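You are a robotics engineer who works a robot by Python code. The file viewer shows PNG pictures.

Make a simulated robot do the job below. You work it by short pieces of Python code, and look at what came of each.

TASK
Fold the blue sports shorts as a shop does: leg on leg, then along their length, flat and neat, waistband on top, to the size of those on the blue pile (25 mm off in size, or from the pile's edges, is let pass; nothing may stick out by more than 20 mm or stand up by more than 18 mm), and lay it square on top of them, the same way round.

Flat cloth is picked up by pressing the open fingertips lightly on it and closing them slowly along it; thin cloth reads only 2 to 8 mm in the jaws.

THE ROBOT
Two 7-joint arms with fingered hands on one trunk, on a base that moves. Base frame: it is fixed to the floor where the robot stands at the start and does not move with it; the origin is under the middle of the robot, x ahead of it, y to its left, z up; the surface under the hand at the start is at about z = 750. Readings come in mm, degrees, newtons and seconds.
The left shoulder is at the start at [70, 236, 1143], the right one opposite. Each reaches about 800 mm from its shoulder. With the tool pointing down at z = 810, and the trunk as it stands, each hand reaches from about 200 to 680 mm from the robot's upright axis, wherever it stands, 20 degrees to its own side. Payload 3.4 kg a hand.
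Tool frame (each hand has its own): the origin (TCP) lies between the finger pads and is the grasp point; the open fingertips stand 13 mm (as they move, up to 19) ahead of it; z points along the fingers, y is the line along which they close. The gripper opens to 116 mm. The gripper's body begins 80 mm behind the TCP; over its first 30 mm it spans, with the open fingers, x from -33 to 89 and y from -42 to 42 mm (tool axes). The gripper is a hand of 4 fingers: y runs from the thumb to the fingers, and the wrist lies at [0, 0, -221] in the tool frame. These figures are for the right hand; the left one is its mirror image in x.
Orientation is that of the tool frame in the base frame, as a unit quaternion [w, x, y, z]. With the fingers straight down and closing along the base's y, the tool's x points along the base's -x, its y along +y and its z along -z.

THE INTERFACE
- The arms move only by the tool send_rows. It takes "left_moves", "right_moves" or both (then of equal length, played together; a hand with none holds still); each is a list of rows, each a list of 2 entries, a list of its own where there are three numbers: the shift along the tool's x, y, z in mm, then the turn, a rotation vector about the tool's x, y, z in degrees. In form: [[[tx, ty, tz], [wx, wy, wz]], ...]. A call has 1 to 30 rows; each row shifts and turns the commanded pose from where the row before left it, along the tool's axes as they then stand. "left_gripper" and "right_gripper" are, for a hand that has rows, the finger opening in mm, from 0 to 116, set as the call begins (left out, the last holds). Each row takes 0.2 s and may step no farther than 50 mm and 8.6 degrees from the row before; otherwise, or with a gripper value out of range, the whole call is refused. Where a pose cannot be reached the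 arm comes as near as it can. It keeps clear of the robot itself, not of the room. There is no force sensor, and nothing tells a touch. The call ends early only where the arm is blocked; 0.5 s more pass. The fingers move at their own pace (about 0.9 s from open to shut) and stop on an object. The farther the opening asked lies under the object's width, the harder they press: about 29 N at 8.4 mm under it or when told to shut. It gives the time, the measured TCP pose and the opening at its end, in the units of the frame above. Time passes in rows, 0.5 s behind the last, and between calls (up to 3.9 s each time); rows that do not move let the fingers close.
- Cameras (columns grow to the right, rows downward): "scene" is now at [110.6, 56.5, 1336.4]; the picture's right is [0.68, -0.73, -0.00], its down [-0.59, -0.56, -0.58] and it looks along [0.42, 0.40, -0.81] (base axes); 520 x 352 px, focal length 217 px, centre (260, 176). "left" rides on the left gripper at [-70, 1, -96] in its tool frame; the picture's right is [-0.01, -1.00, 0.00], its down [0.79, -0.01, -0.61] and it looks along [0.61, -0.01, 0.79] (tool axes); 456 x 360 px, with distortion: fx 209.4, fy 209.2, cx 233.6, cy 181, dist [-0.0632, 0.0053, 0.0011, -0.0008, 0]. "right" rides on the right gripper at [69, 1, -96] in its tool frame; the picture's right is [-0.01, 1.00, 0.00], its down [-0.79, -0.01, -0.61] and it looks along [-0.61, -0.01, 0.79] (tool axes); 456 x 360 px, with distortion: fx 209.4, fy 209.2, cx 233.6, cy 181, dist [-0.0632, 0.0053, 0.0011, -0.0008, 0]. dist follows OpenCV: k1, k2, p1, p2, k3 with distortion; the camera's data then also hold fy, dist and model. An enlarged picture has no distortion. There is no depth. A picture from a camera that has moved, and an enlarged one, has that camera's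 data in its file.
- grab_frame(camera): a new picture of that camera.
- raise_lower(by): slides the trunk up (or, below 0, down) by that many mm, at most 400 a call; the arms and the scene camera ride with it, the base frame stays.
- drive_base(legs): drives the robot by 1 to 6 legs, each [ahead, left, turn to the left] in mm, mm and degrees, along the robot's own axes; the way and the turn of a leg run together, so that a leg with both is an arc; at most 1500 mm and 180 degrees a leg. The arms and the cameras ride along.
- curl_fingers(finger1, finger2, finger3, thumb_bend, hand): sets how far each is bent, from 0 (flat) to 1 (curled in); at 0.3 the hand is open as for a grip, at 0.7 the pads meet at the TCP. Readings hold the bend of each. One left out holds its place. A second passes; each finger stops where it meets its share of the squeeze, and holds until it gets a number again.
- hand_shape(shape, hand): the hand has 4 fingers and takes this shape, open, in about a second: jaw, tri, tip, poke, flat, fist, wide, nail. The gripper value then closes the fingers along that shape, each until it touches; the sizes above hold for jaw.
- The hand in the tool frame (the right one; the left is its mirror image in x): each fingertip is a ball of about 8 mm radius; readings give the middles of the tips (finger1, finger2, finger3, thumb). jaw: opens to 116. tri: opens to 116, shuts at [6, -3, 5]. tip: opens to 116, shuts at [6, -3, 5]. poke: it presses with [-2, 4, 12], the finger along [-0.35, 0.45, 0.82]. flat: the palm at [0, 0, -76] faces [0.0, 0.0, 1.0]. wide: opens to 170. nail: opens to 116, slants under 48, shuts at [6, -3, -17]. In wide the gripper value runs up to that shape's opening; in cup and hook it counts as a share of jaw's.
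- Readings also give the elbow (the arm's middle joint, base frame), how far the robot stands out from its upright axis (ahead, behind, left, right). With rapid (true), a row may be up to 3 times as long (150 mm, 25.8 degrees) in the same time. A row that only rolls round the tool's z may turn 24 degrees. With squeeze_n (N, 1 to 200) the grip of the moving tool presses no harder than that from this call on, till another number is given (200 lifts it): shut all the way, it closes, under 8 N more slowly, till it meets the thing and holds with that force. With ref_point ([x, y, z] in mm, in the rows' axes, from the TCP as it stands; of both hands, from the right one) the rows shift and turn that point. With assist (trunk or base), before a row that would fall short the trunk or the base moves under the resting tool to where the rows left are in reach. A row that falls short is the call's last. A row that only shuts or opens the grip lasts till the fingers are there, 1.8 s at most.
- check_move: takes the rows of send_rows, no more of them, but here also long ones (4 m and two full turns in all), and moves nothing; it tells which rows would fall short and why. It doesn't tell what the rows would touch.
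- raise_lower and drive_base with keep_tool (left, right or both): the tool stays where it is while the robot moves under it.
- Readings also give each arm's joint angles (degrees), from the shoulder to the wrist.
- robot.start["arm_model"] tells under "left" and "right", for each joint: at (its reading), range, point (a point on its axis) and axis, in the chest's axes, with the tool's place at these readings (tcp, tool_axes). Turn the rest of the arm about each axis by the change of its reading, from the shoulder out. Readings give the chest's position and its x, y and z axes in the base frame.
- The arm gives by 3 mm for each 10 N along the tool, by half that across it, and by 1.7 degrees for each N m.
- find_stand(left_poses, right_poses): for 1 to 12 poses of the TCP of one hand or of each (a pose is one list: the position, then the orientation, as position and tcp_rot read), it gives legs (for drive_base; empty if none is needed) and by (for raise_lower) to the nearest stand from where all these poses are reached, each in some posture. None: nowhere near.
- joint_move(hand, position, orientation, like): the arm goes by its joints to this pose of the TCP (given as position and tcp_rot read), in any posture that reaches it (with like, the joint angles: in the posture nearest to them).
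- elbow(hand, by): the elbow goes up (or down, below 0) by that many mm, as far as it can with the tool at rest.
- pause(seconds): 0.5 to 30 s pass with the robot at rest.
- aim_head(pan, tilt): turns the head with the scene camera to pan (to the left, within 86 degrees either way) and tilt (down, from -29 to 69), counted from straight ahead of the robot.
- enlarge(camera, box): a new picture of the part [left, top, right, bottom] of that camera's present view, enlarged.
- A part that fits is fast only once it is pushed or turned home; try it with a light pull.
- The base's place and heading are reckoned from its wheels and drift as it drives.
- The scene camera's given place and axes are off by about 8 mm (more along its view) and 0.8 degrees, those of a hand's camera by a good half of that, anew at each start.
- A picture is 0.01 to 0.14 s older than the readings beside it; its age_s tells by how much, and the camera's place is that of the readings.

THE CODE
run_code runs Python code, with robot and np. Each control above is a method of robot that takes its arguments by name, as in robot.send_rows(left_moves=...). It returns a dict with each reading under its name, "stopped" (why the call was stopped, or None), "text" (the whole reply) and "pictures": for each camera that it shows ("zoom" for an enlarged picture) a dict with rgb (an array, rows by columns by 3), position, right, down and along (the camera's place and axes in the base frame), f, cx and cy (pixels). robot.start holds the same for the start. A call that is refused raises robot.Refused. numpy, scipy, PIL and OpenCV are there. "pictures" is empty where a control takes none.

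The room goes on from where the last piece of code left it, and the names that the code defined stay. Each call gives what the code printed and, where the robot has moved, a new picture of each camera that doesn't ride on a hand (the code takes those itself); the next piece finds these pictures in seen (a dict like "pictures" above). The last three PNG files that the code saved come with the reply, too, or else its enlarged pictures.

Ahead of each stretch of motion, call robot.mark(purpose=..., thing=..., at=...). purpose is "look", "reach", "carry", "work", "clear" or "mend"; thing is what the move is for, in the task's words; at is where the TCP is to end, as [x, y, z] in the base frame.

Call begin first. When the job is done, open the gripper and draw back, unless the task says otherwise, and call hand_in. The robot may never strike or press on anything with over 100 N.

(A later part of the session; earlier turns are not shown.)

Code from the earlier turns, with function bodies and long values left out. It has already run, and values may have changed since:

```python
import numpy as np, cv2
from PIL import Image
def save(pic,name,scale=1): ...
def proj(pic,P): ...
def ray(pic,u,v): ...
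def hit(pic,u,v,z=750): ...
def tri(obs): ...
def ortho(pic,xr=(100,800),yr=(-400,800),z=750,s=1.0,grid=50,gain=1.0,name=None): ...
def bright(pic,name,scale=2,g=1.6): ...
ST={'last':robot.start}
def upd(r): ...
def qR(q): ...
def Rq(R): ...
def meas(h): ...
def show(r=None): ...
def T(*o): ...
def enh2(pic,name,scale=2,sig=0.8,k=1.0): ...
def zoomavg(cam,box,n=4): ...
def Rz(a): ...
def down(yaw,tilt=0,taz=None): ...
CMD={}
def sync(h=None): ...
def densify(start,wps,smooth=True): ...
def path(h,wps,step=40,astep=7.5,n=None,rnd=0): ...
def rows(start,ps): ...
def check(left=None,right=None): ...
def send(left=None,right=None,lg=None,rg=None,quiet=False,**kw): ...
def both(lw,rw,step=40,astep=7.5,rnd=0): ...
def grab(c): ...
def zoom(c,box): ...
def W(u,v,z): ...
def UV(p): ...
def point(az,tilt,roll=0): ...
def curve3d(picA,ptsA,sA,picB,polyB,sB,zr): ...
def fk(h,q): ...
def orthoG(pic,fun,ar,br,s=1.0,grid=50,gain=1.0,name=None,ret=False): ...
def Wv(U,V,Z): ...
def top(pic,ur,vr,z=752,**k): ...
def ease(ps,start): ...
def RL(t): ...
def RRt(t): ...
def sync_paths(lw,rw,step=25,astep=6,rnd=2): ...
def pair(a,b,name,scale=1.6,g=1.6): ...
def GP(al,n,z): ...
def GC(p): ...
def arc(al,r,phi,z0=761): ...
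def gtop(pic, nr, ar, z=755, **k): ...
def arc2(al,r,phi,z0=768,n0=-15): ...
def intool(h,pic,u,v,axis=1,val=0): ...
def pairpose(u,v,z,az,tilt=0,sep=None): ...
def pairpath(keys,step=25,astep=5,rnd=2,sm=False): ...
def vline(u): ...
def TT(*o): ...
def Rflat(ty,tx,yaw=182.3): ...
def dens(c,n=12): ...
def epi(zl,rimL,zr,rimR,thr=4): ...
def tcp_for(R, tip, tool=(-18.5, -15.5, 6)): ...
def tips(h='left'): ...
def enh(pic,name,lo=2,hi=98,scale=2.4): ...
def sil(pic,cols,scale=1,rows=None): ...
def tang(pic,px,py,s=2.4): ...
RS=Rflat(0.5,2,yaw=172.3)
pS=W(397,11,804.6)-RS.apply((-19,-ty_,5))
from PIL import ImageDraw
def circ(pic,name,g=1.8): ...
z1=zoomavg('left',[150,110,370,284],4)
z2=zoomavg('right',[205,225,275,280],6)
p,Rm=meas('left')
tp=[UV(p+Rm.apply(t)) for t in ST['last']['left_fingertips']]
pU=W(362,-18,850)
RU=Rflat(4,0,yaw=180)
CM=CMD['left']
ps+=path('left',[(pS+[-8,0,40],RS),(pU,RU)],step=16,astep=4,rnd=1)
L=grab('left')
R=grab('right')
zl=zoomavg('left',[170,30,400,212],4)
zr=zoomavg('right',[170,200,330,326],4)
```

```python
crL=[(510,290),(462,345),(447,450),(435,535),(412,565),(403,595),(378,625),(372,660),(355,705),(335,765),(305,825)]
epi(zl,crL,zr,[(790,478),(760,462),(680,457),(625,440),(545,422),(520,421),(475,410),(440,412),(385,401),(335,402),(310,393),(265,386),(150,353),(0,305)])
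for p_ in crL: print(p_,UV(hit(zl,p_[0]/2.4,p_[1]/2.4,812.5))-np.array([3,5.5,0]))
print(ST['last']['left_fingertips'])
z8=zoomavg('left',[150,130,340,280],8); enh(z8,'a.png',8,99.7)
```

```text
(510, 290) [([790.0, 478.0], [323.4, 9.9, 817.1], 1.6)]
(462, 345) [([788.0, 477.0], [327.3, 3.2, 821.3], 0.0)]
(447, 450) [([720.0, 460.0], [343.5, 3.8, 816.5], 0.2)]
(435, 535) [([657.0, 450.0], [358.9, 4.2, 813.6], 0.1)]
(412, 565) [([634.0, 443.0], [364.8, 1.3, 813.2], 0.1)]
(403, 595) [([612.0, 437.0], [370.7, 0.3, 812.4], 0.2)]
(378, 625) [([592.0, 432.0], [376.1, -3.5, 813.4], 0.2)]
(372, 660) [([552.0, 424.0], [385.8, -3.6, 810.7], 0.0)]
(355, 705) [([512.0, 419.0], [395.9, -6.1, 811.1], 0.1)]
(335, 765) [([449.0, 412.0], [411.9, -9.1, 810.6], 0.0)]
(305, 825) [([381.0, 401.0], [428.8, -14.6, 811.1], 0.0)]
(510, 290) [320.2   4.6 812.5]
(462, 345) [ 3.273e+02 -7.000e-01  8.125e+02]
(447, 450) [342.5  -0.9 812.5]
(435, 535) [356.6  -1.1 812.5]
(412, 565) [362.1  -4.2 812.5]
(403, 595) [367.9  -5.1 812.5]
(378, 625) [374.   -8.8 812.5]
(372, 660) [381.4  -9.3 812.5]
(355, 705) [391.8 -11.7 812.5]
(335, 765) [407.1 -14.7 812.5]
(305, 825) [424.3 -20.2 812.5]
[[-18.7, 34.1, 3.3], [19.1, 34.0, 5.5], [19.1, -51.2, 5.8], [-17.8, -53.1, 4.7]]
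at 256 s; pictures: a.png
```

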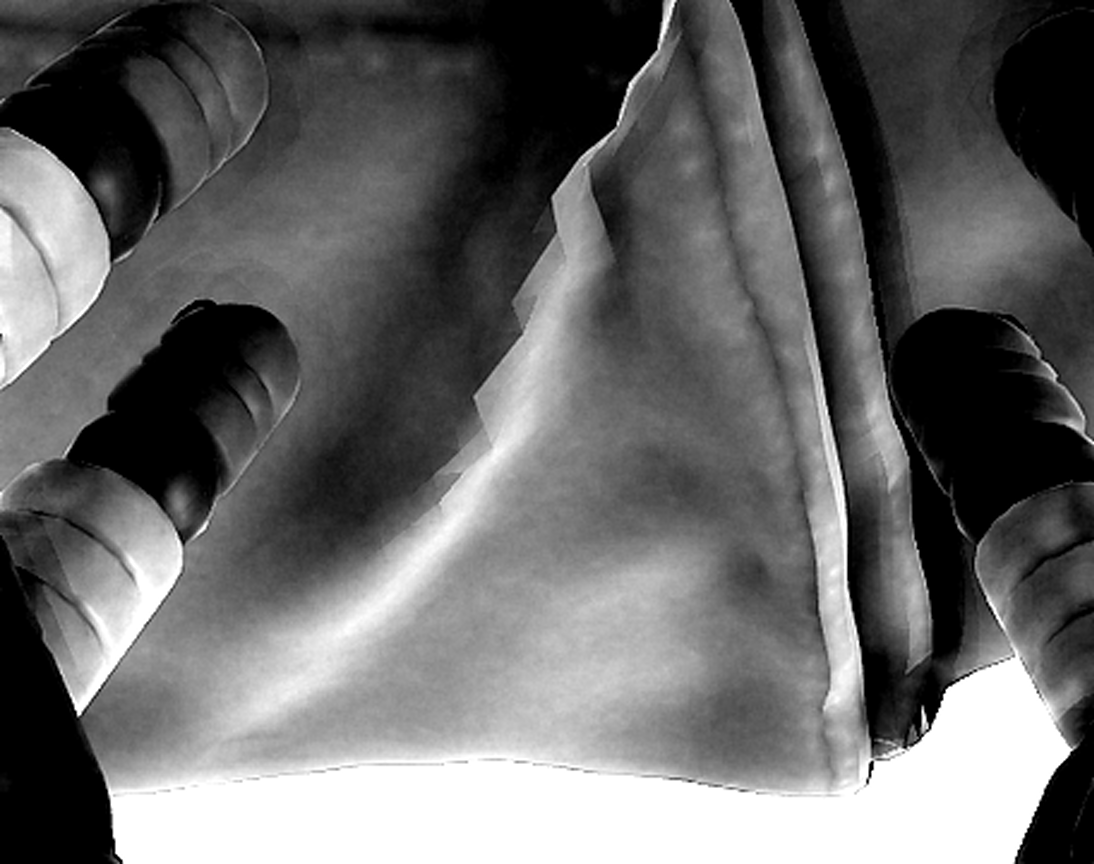

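```python
from scipy.optimize import least_squares
def pose2(near,far,tx=-3,i0=3,i1=2):
    tp=np.array(ST['last']['left_fingertips']); A=W(*near); B=W(*far)
    def f(x):
        Rr=Rflat(x[0],tx,yaw=x[1]); d=Rr.apply(tp[i1]-tp[i0]); return d/np.linalg.norm(d)-(B-A)/np.linalg.norm(B-A)
    x=least_squares(f,[0,170]).x; Rr=Rflat(x[0],tx,yaw=x[1])
    return (A+B)/2-Rr.apply((tp[i0]+tp[i1])/2),Rr,x
p1,R1,x=pose2((366,-4.5,799.5),(402,-13.5,798.5)); print(UV(p1),x)
for t in ST['last']['left_fingertips']: print(UV(p1+R1.apply(t)))
ps=path('left',[(p1+[0,0,36],R1),(p1+[0,0,22],R1)],step=16,astep=4.5,rnd=1)+[(p1+np.array([0,0,d]),R1) for d in (13,6,2,0,0)]
check(left=ps)
robot.mark(purpose='work',thing='blue sports shorts',at=p1.tolist())
r=send(left=ps); tips()
L=grab('left');R=grab('right');pair(L,R,'a.png')
zl=zoomavg('left',[210,20,440,240],4); bright(zl,'b.png',2.4,1.8)
zr=zoomavg('right',[170,200,330,326],4); bright(zr,'c.png',2.4,1.8)
```

```text
[373.5 -59.7 807. ] [ -0.5816502  168.98267239]
[348.6 -89.7 805.5]
[385.7 -97.  803.3]
[401.9 -13.5 798.5]
[366.1  -4.5 799.5]
every row is in reach
left fingertips at the last pose, as now bent (base frame): [[358.0, -40.0, 804.0], [396.0, -42.0, 803.0], [401.0, 43.0, 799.0], [364.0, 47.0, 799.0]]
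left at [378.8  -5.9 807.2] err [0.6 1.3 0.2] ang 0.3 gap 72.5 tipz [3.3, 5.5, 5.8, 4.7] q [84.5, 12.8, -107.8, 115.0, 76.5, -72.4, 3.4]
[349.3 -88.5 805.7]
[386.4 -95.9 803.4]
[402.9 -12.4 798.8]
[367.1  -3.3 799.9]
at 258 s; pictures: scene, a.png, b.png, c.png
```

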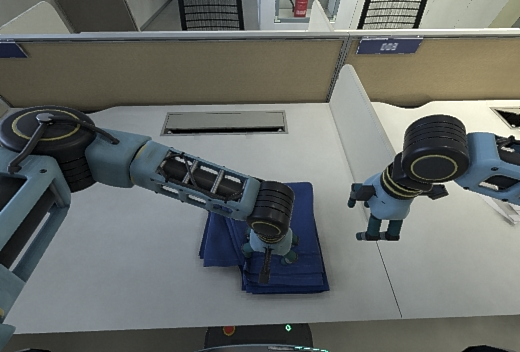

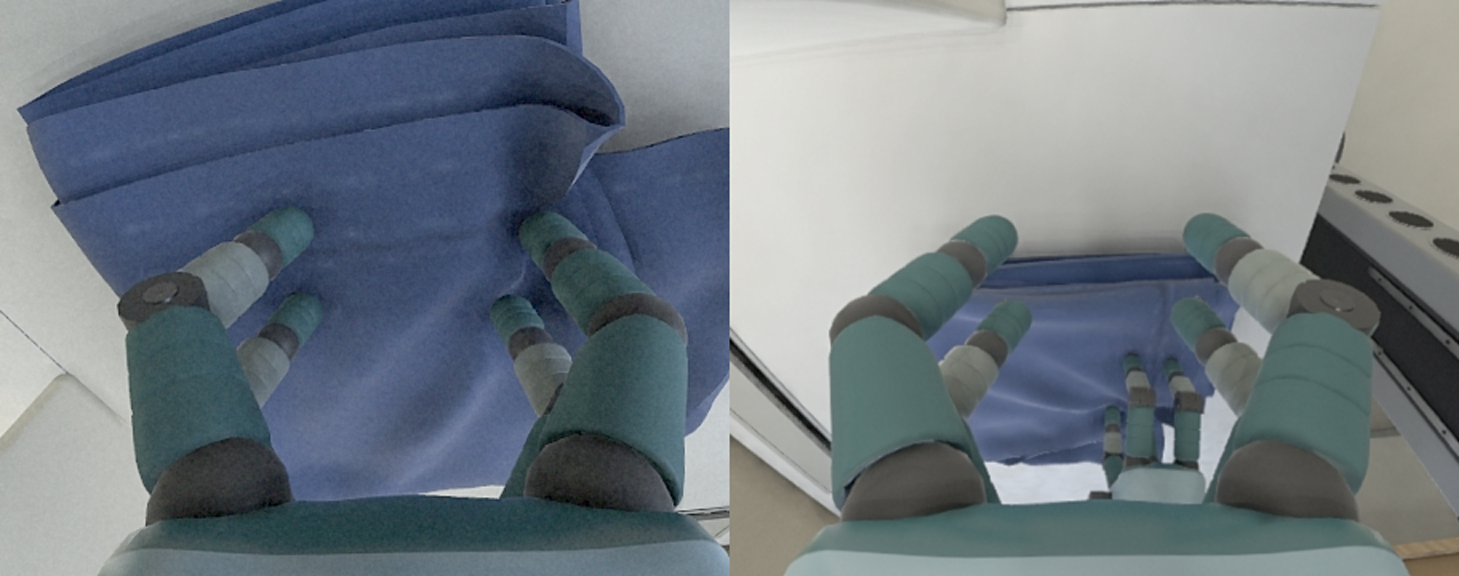

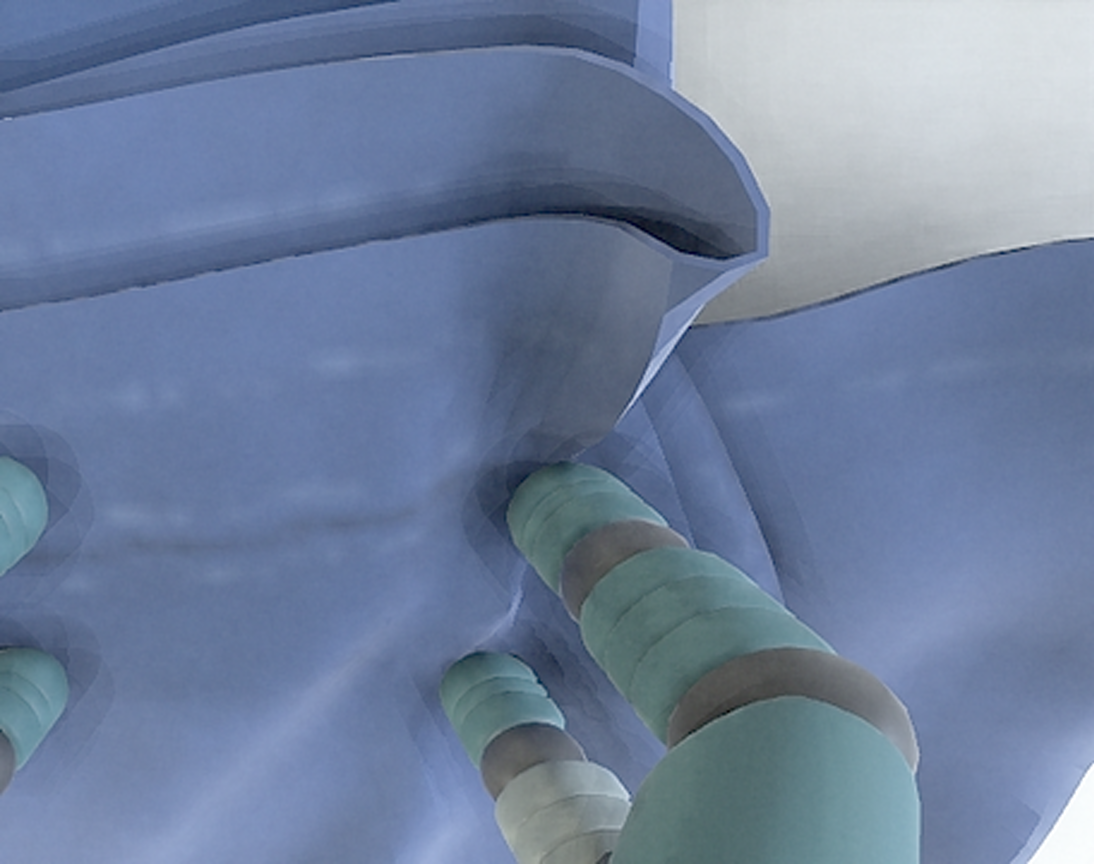

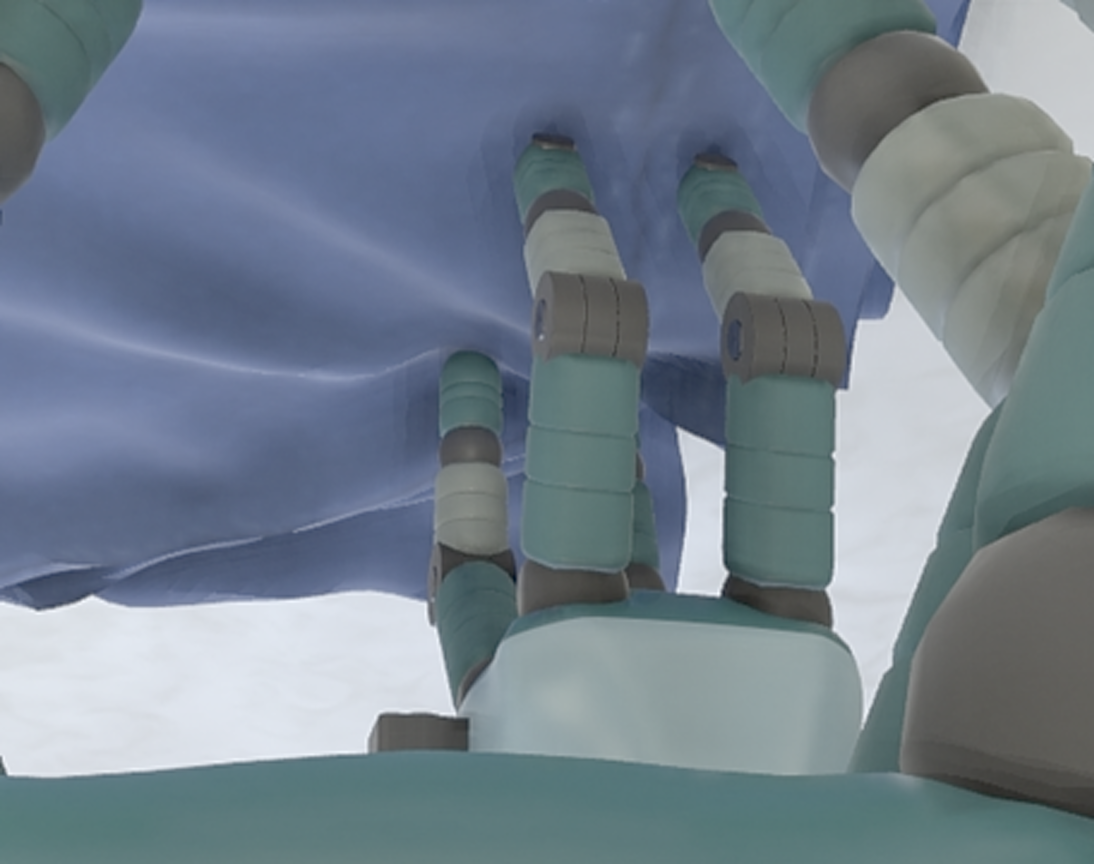

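```python
p2,R2,x=pose2((385,-10,798),(421,-19.5,798)); print(UV(p2),x)
robot.mark(purpose='work',thing='blue sports shorts',at=p2.tolist())
ps=[(p1+np.array([0,0,6]),R1),(p1+np.array([0,0,18]),R1),((p1+p2)/2+[0,0,27],R1),(p2+[0,0,24],R2)]+[(p2+np.array([0,0,d]),R2) for d in (14,6,2,0,0,0)]
r=send(left=ps); tips()
zl=zoomavg('left',[210,20,440,240],2); bright(zl,'a.png',2.4,1.8)
pU=W(350,-50,852)
robot.mark(purpose='clear',thing='blue sports shorts',at=pU.tolist())
RU=Rflat(4,-3,yaw=178)
ps=[(p2+np.array([0,0,d]),R2) for d in (5,15,28)]
CM=CMD['left']; CMD['left']=ps[-1]; ps+=path('left',[(p2+[-10,0,40],R2),(pU,RU)],step=16,astep=4,rnd=1); CMD['left']=CM
r=send(left=ps)
zl=zoomavg('left',[210,50,400,270],4); bright(zl,'b.png',2.4,1.8)
zr=zoomavg('right',[170,200,330,326],4); bright(zr,'c.png',2.4,1.8)
```

```text
[391.6 -65.3 805.7] [  0.9734315  168.22984714]
left at [397.1  -9.3 806. ] err [0.2 0.9 0.3] ang 0.3 gap 72.5 tipz [3.3, 5.5, 5.8, 4.7] q [84.3, 11.8, -107.3, 111.9, 76.0, -72.7, 1.0]
[366.7 -94.2 803.7]
[ 403.8 -101.9  802.4]
[421.2 -18.6 798.4]
[385.4  -9.1 798.6]
left at [3.546e+02 4.000e-01 8.511e+02] err [ 1.   1.2 -0.9] ang 0.2 gap 72.5 tipz [3.3, 5.5, 5.8, 4.7] q [89.0, 14.1, -104.4, 126.1, 75.2, -77.6, 21.8]
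at 262 s; pictures: scene, a.png, b.png, c.png
```

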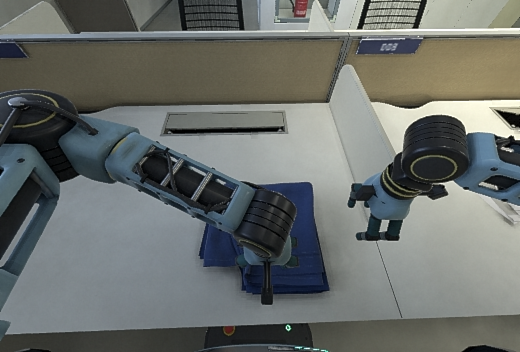

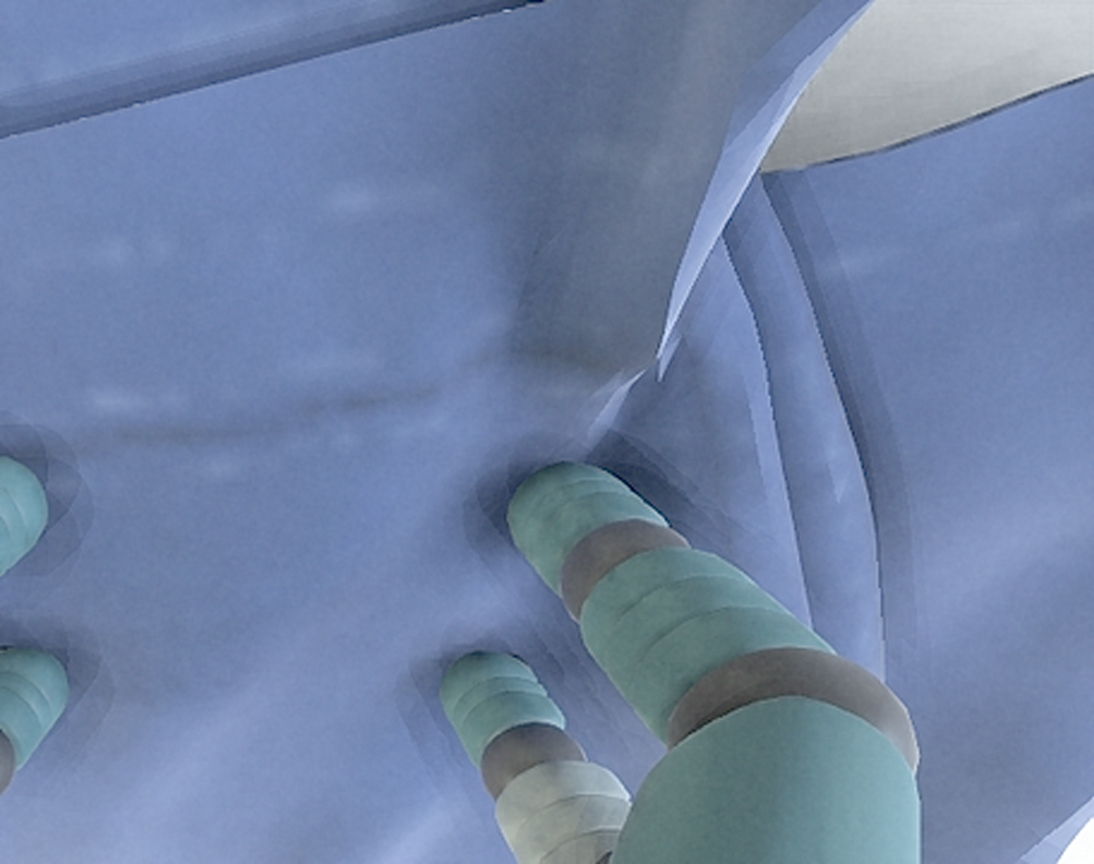

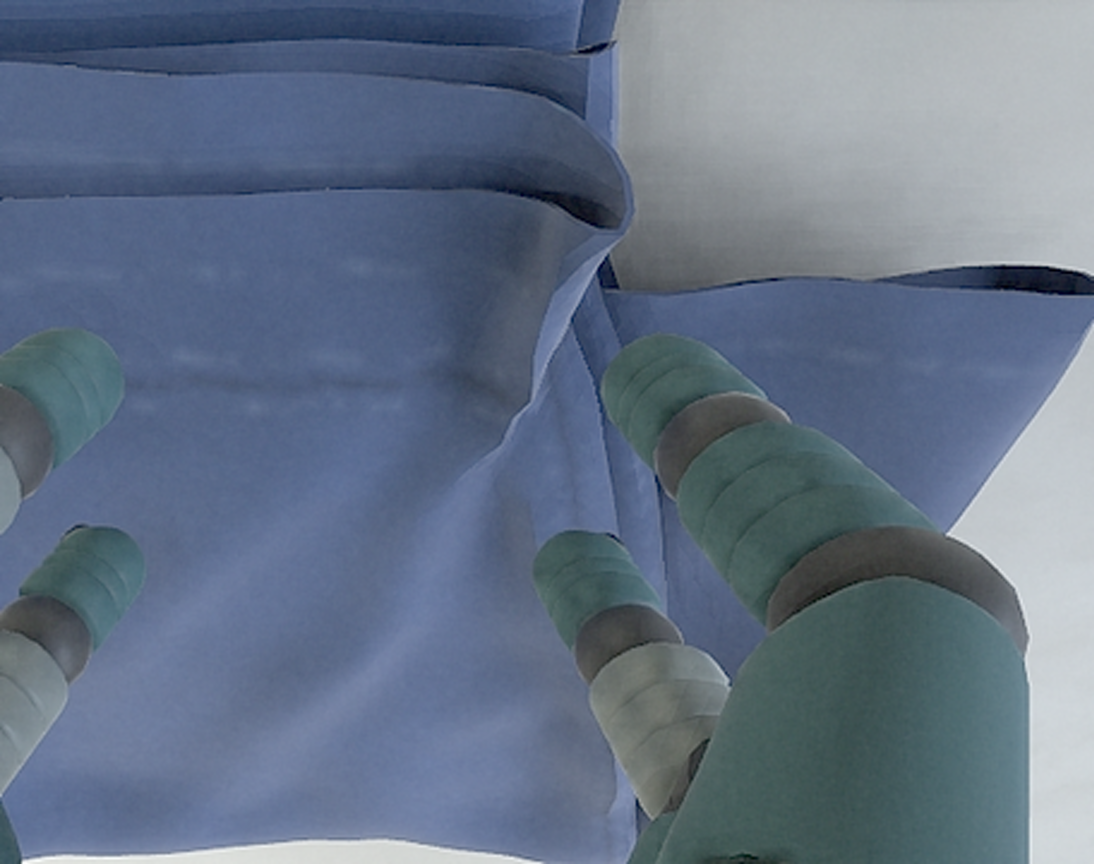

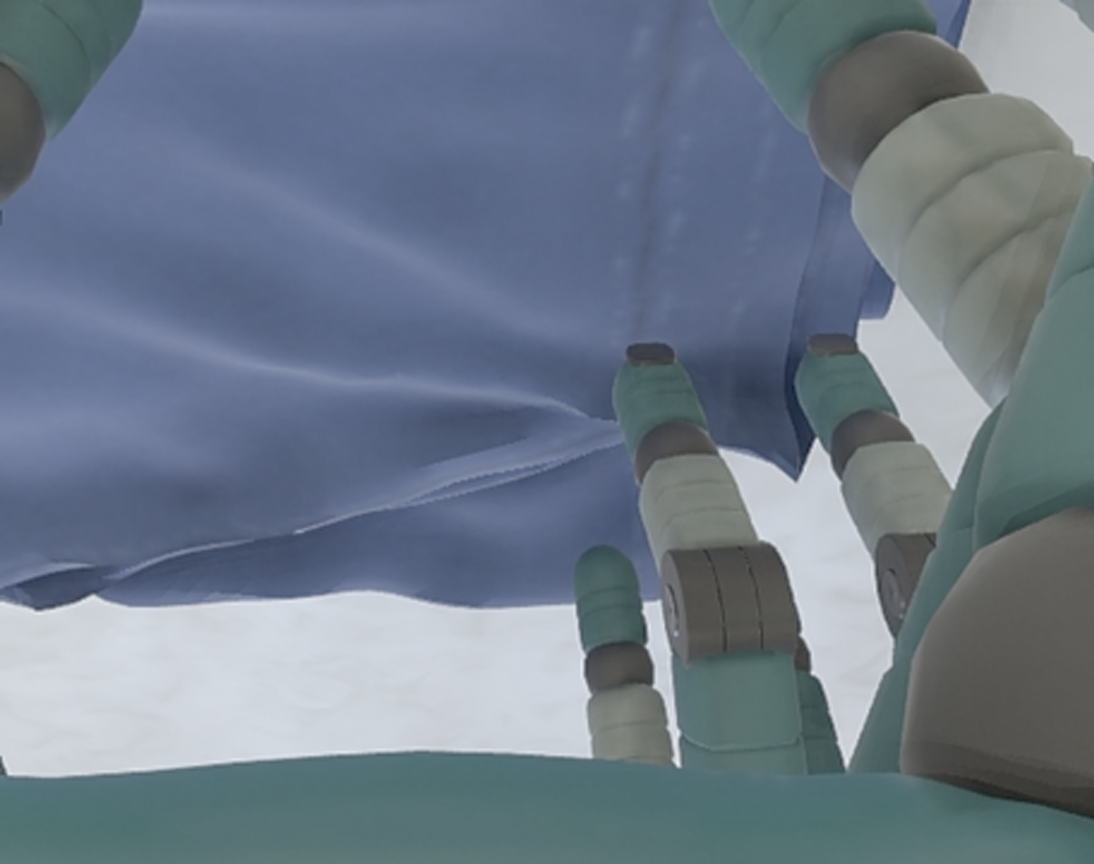

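```python
z4=zoomavg('left',[280,60,360,170],6); bright(z4,'a.png',2.4,2.0)
z5=zoomavg('right',[240,235,310,290],6); bright(z5,'b.png',2.4,2.2)
print('tip',TT((zl,618,232,2.4),(zr,796,480,2.4)))
rimR=[(822,190),(805,260),(793,330),(784,385),(788,420),(795,450),(796,480),(805,455),(815,430)]
rimL=[(300,190),(450,190),(520,197),(555,205),(580,220),(600,230),(620,230),(633,208),(628,178),(610,145),(580,115),(545,97),(480,85)]
epi(zl,rimL,zr,rimR)
print('crest')
epi(zl,[(600,232),(565,270),(545,320),(533,360),(528,405),(512,420),(500,447),(460,480),(435,540),(415,605),(360,665),(310,715)],zr,[(796,480),(770,460),(720,447),(620,422),(585,416),(550,403),(470,392),(400,380),(330,380),(240,362),(150,335),(50,300)])
```

```text
tip (array([323.5,   6.5, 819.2]), array([1.3, 1.3]))
(300, 190) [([805.0, 260.0], [324.4, -44.5, 791.8], 0.0)]
(450, 190) [([792.0, 335.0], [323.8, -16.9, 794.2], 0.1)]
(520, 197) [([786.0, 371.0], [324.2, -4.8, 797.0], 0.2), ([815.0, 430.0], [319.8, -8.3, 814.4], 1.5)]
(555, 205) [([786.0, 400.0], [324.3, 0.5, 801.6], 0.1), ([814.0, 432.0], [320.1, -3.1, 813.0], 0.1)]
(580, 220) [([790.0, 430.0], [324.2, 3.0, 808.7], 0.0), ([808.0, 449.0], [321.7, 0.7, 815.3], 0.1)]
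(600, 230) [([795.0, 452.0], [323.9, 4.8, 813.9], 0.1), ([803.0, 461.0], [322.8, 3.7, 816.9], 0.1)]
(620, 230) [([795.0, 462.0], [323.6, 7.6, 815.0], 0.0), ([800.0, 468.0], [322.8, 6.8, 816.8], 0.1)]
(633, 208) [([795.0, 450.0], [322.0, 10.8, 809.7], 0.0), ([804.0, 459.0], [320.8, 9.4, 813.0], 0.0)]
(628, 178) [([787.0, 411.0], [321.2, 13.4, 797.2], 0.0), ([811.0, 440.0], [317.8, 9.3, 808.0], 0.0)]
(610, 145) [([786.0, 371.0], [319.0, 13.0, 785.5], 0.0), ([815.0, 430.0], [315.0, 7.1, 805.2], 1.8)]
(580, 115) [([792.0, 335.0], [316.1, 9.1, 776.6], 0.0)]
(545, 97) [([797.0, 307.0], [314.3, 3.4, 771.4], 0.3)]
(480, 85) [([805.0, 260.0], [312.9, -8.6, 765.0], 0.2)]
crest
(600, 232) [([796.0, 480.0], [323.7, 3.8, 820.3], 2.0)]
(565, 270) [([796.0, 480.0], [326.6, -2.5, 824.7], 0.6)]
(545, 320) [([745.0, 454.0], [338.1, -1.8, 817.7], 0.1)]
(533, 360) [([703.0, 443.0], [347.9, -1.1, 814.4], 0.2)]
(528, 405) [([653.0, 430.0], [360.0, 1.0, 810.0], 0.3)]
(512, 420) [([637.0, 426.0], [364.2, -1.1, 809.8], 0.1)]
(500, 447) [([608.0, 420.0], [371.4, -2.1, 808.8], 0.0)]
(460, 480) [([588.0, 416.0], [377.5, -10.1, 812.5], 0.0)]
(435, 540) [([503.0, 397.0], [398.5, -12.4, 808.5], 0.1)]
(415, 605) [([394.0, 380.0], [425.8, -13.8, 804.5], 0.1)]
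(360, 665) [([336.0, 380.0], [439.5, -27.8, 813.5], 0.2)]
(310, 715) [([255.0, 365.0], [457.4, -40.7, 817.6], 0.0)]
at 262 s; pictures: a.png, b.png
```

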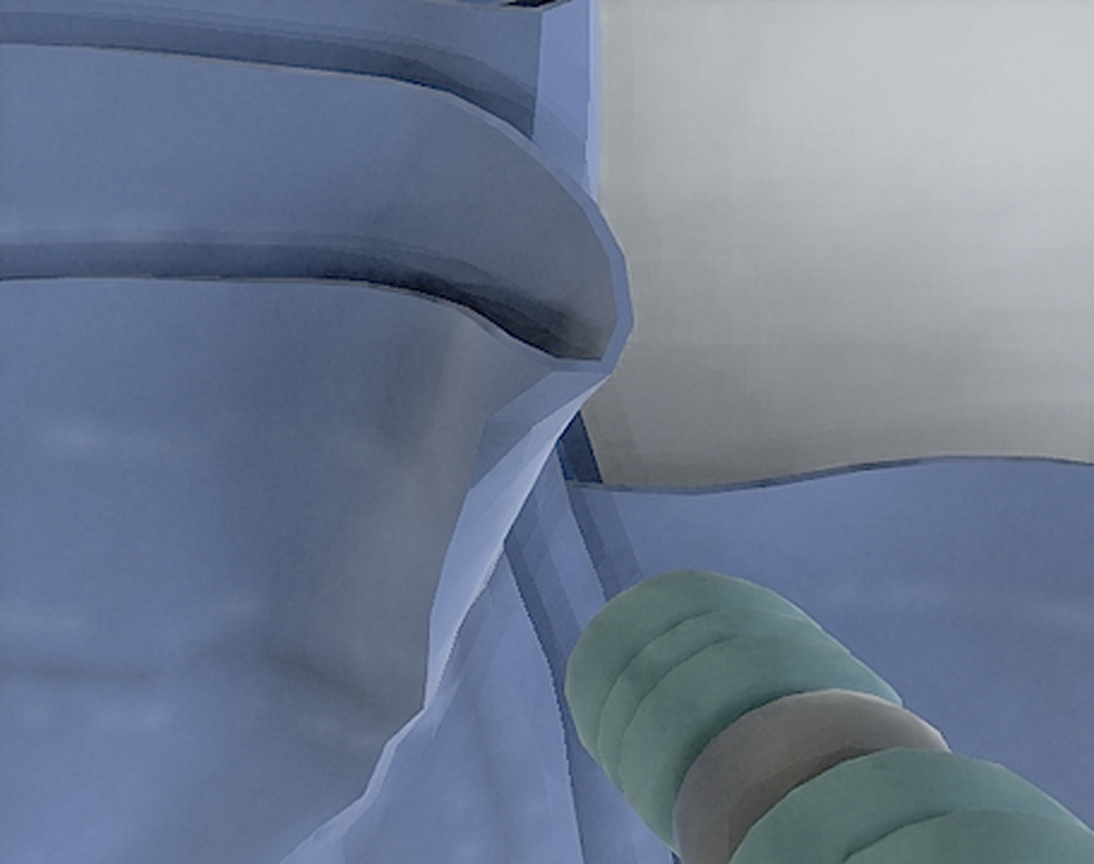

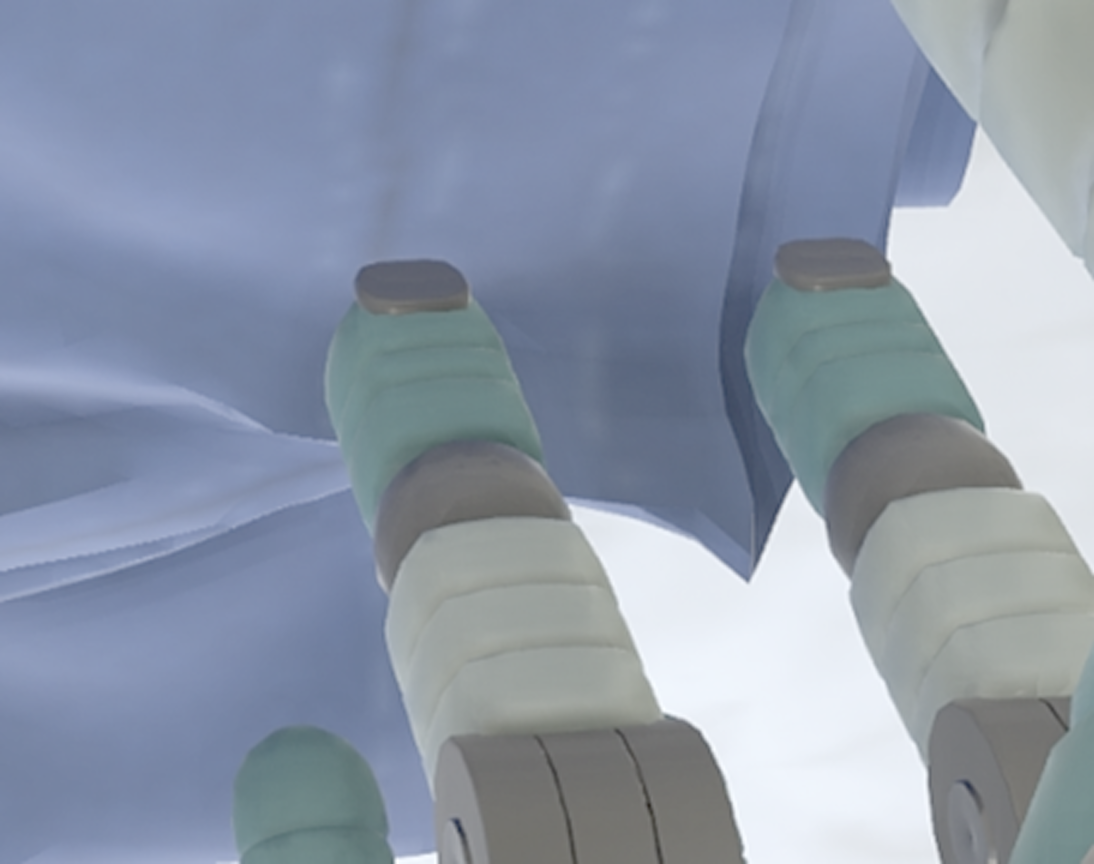

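```python
RV=Rflat(7,-1)
tn=np.array([-18.3,-15.4,3.5])
P=lambda u,v,z: W(u,v,z)-RV.apply(tn)
for t in [[-19.4,15.3,3.5],[19.7,15.9,5.1],[19.6,-15.3,4.3],tn]: print(UV(P(329,9,796)+RV.apply(t)))
ps=path('left',[(P(329,-10,843),RV)],n=4)
ps+=[(P(329,-10,839),RV),(P(329,-9,833),RV),(P(329,-8,827),RV),(P(329,-4,822),RV),(P(329,1,817),RV),(P(329,5,811),RV),(P(329,8,804),RV),(P(329,9,799),RV),(P(329,9,795.5),RV)]
check(left=ps)
robot.mark(purpose='work',thing='blue sports shorts',at=ps[-1][0].tolist())
r=send(left=ps,lg=15); tips(); print(r['left_bend'])
L=grab('left');R=grab('right');pair(L,R,'a.png')
zl=zoomavg('left',[170,60,350,240],4); bright(zl,'b.png',2.4,1.8)
zr=zoomavg('right',[200,200,330,303],4); bright(zr,'c.png',2.4,1.8)
```

```text
[329.1 -21.7 796.5]
[368.1 -20.8 799.7]
[366.7  10.4 799.8]
[329.   9. 796.]
every row is in reach
left fingertips at the last pose, as now bent (base frame): [[333.0, 7.0, 796.0], [371.0, 14.0, 799.0], [356.0, 97.0, 797.0], [319.0, 93.0, 793.0]]
left at [345.3  43.  803.1] err [0.6 0.2 1.6] ang 0.3 gap 15.5 tipz [5.1, 4.5, 4.0, 4.5] q [85.6, 19.1, -113.6, 130.5, 62.7, -76.1, 29.0]
[330.9 -21.6 796.1]
[367.8 -21.1 801.4]
[365.7  10.6 801. ]
[330.4   8.2 796.1]
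[0.65, 0.65, 0.65, 0.64]
at 265 s; pictures: scene, a.png, b.png, c.png
```

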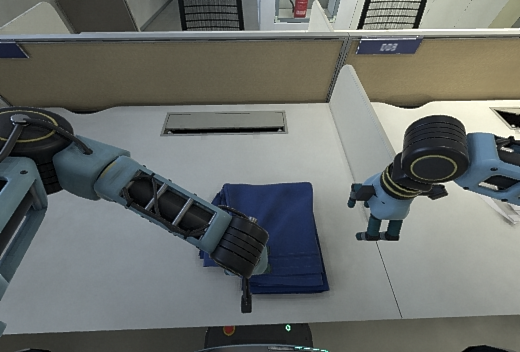

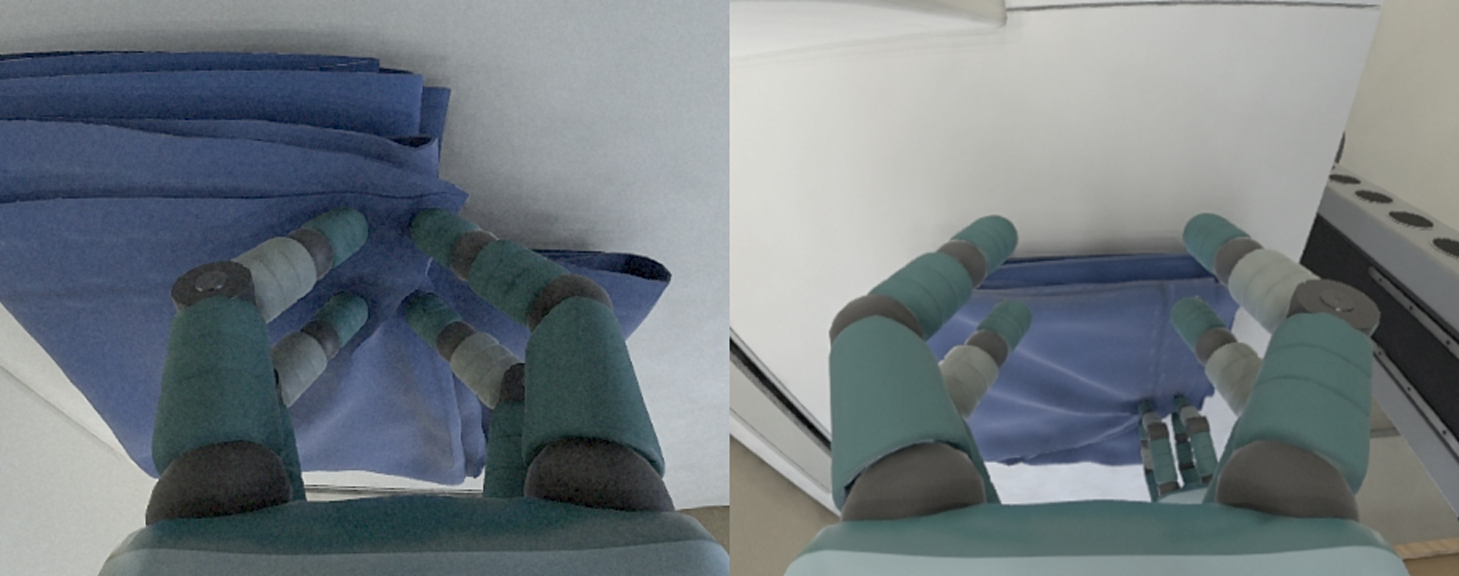

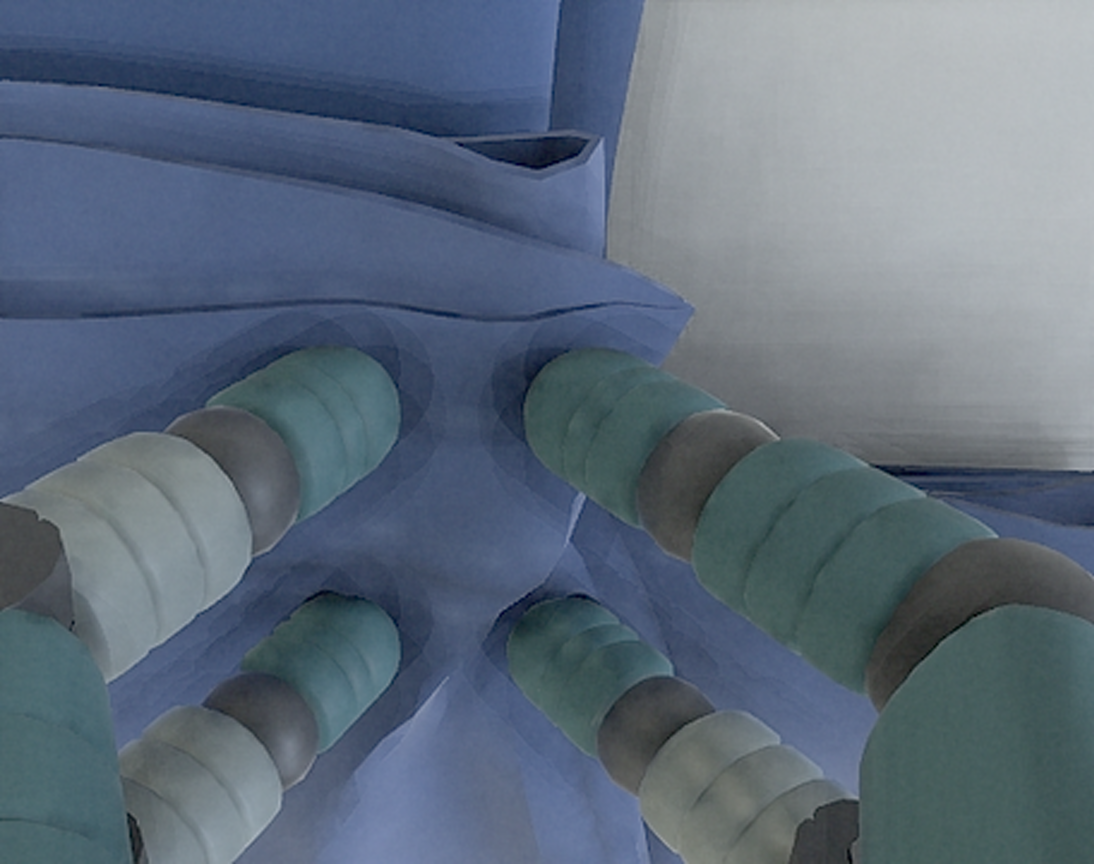

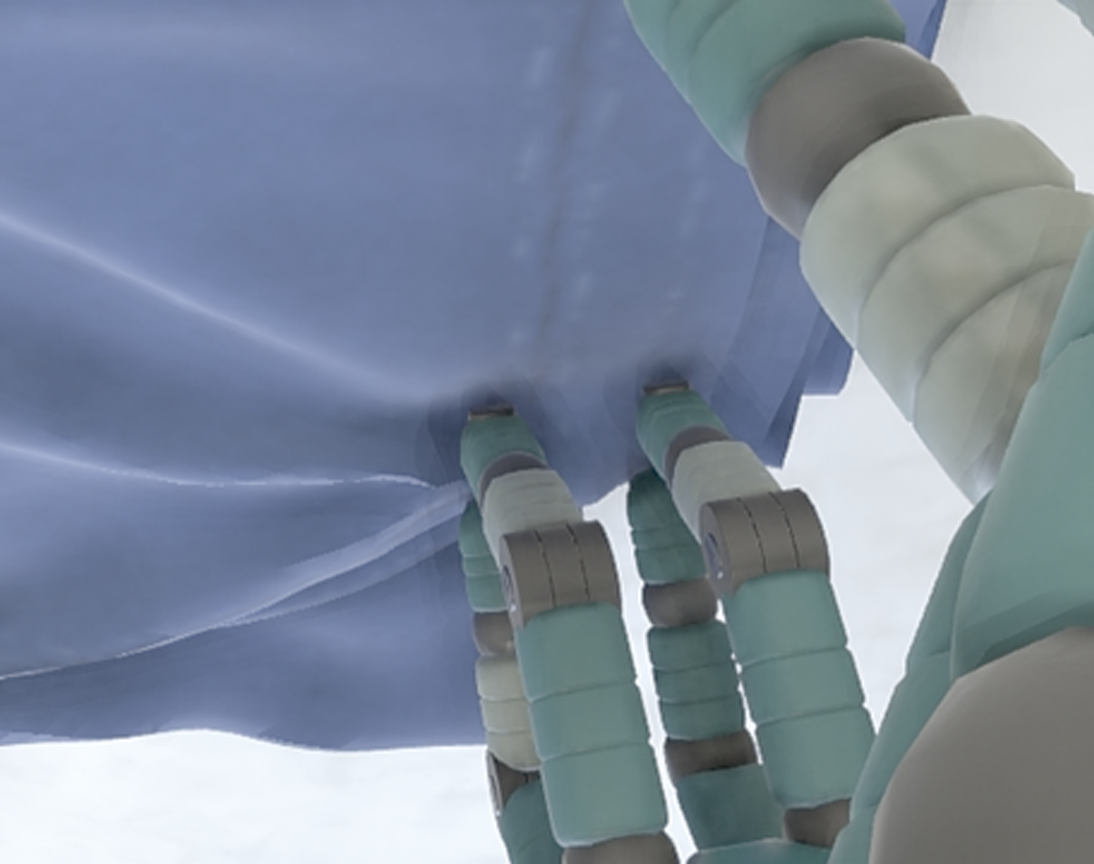

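```python
RV2=Rflat(3.5,-1)
pV=P(329,9,795.5)+RV.apply(tn)-RV2.apply(tn)
robot.mark(purpose='work',thing='blue sports shorts',at=pV.tolist())
r=send(left=[(pV,RV2)]); tips()
r=upd(robot.curl_fingers(finger3=0.585,hand='left')); tips(); print(r['left_bend'], meas('left')[0]-CMD['left'][0])
zl=zoomavg('left',[170,60,350,240],4); bright(zl,'b.png',2.4,1.8)
zr=zoomavg('right',[200,200,330,303],4); bright(zr,'c.png',2.4,1.8)
```

```text
left at [346.   43.4 802.4] err [1.  0.6 2. ] ang 0.3 gap 14.3 tipz [4.8, 4.5, 4.0, 5.1] q [85.3, 20.5, -112.6, 128.7, 66.7, -74.5, 25.0]
[330.4 -21.9 796.8]
[368.4 -20.9 799.5]
[366.4  10.9 799.2]
[329.7   8.8 795.8]
[330.6 -21.6 797. ]
[368.8 -20.  798.7]
[367.2  19.1 798.5]
[329.7   9.3 795.4]
[0.65, 0.65, 0.59, 0.65] [0.96645851 0.25349961 1.69778592]
at 267 s; pictures: scene, b.png, c.png
```

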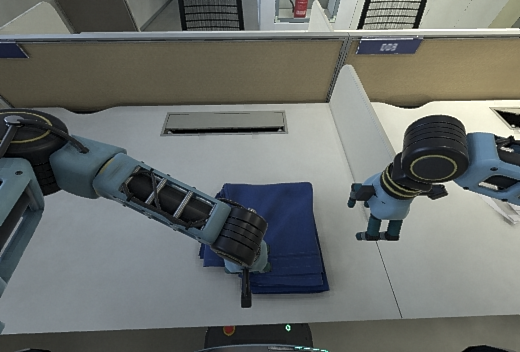

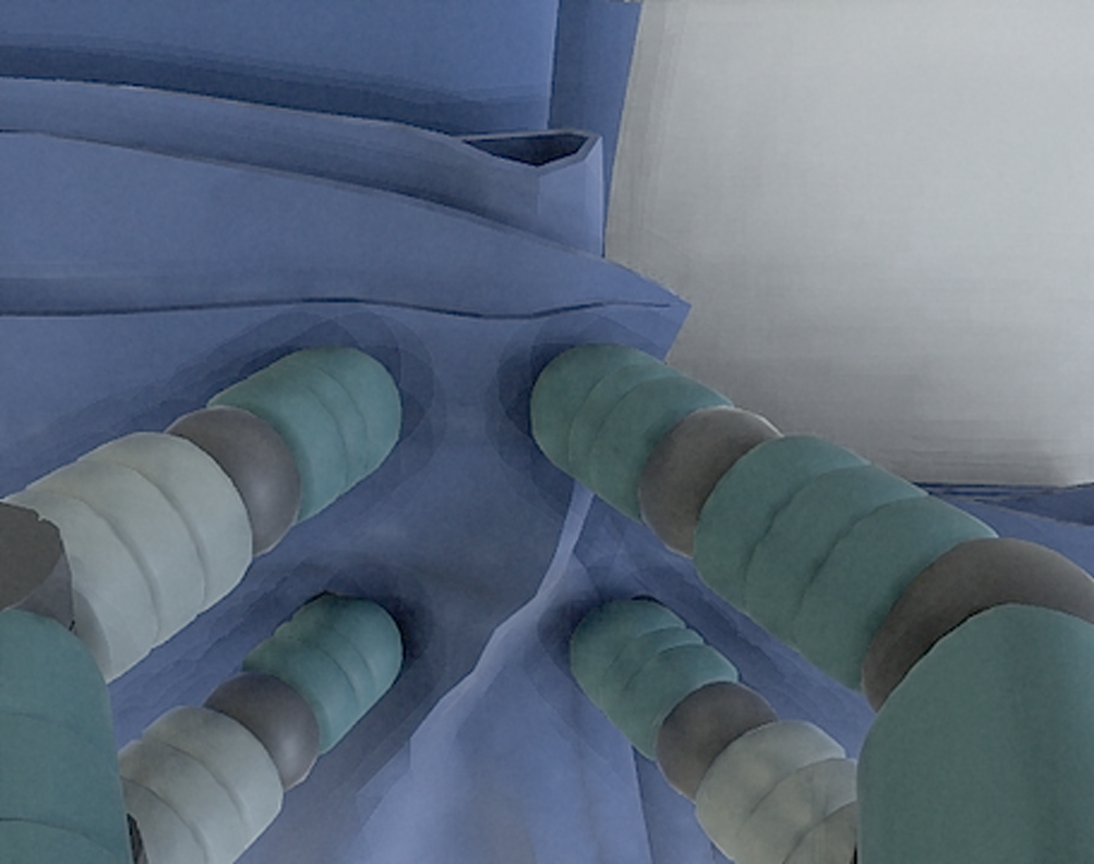

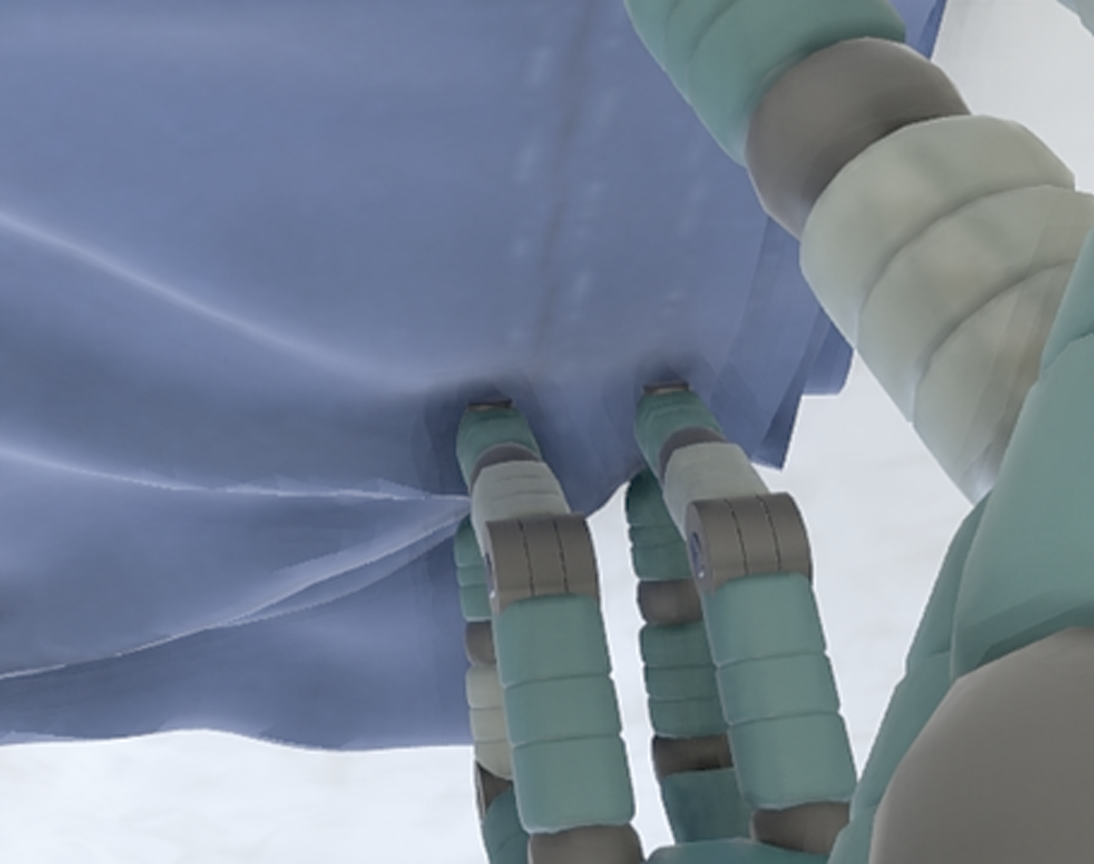

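```python
robot.mark(purpose='work',thing='blue sports shorts',at=pV.tolist())
r=upd(robot.curl_fingers(thumb_bend=0.705,hand='left')); tips(); print(r['left_bend'], meas('left')[0]-CMD['left'][0])
zl=zoomavg('left',[190,70,340,220],4); bright(zl,'b.png',2.4,1.8)
zr=zoomavg('right',[230,220,320,291],4); bright(zr,'c.png',2.4,1.8)
```

```text
[331.1 -22.3 796.2]
[368.6 -20.2 798.7]
[367.2  19.5 798.4]
[330.1   2.6 796.3]
[0.65, 0.65, 0.59, 0.69] [0.96645851 0.65349961 1.59778592]
at 268 s; pictures: scene, b.png, c.png
```

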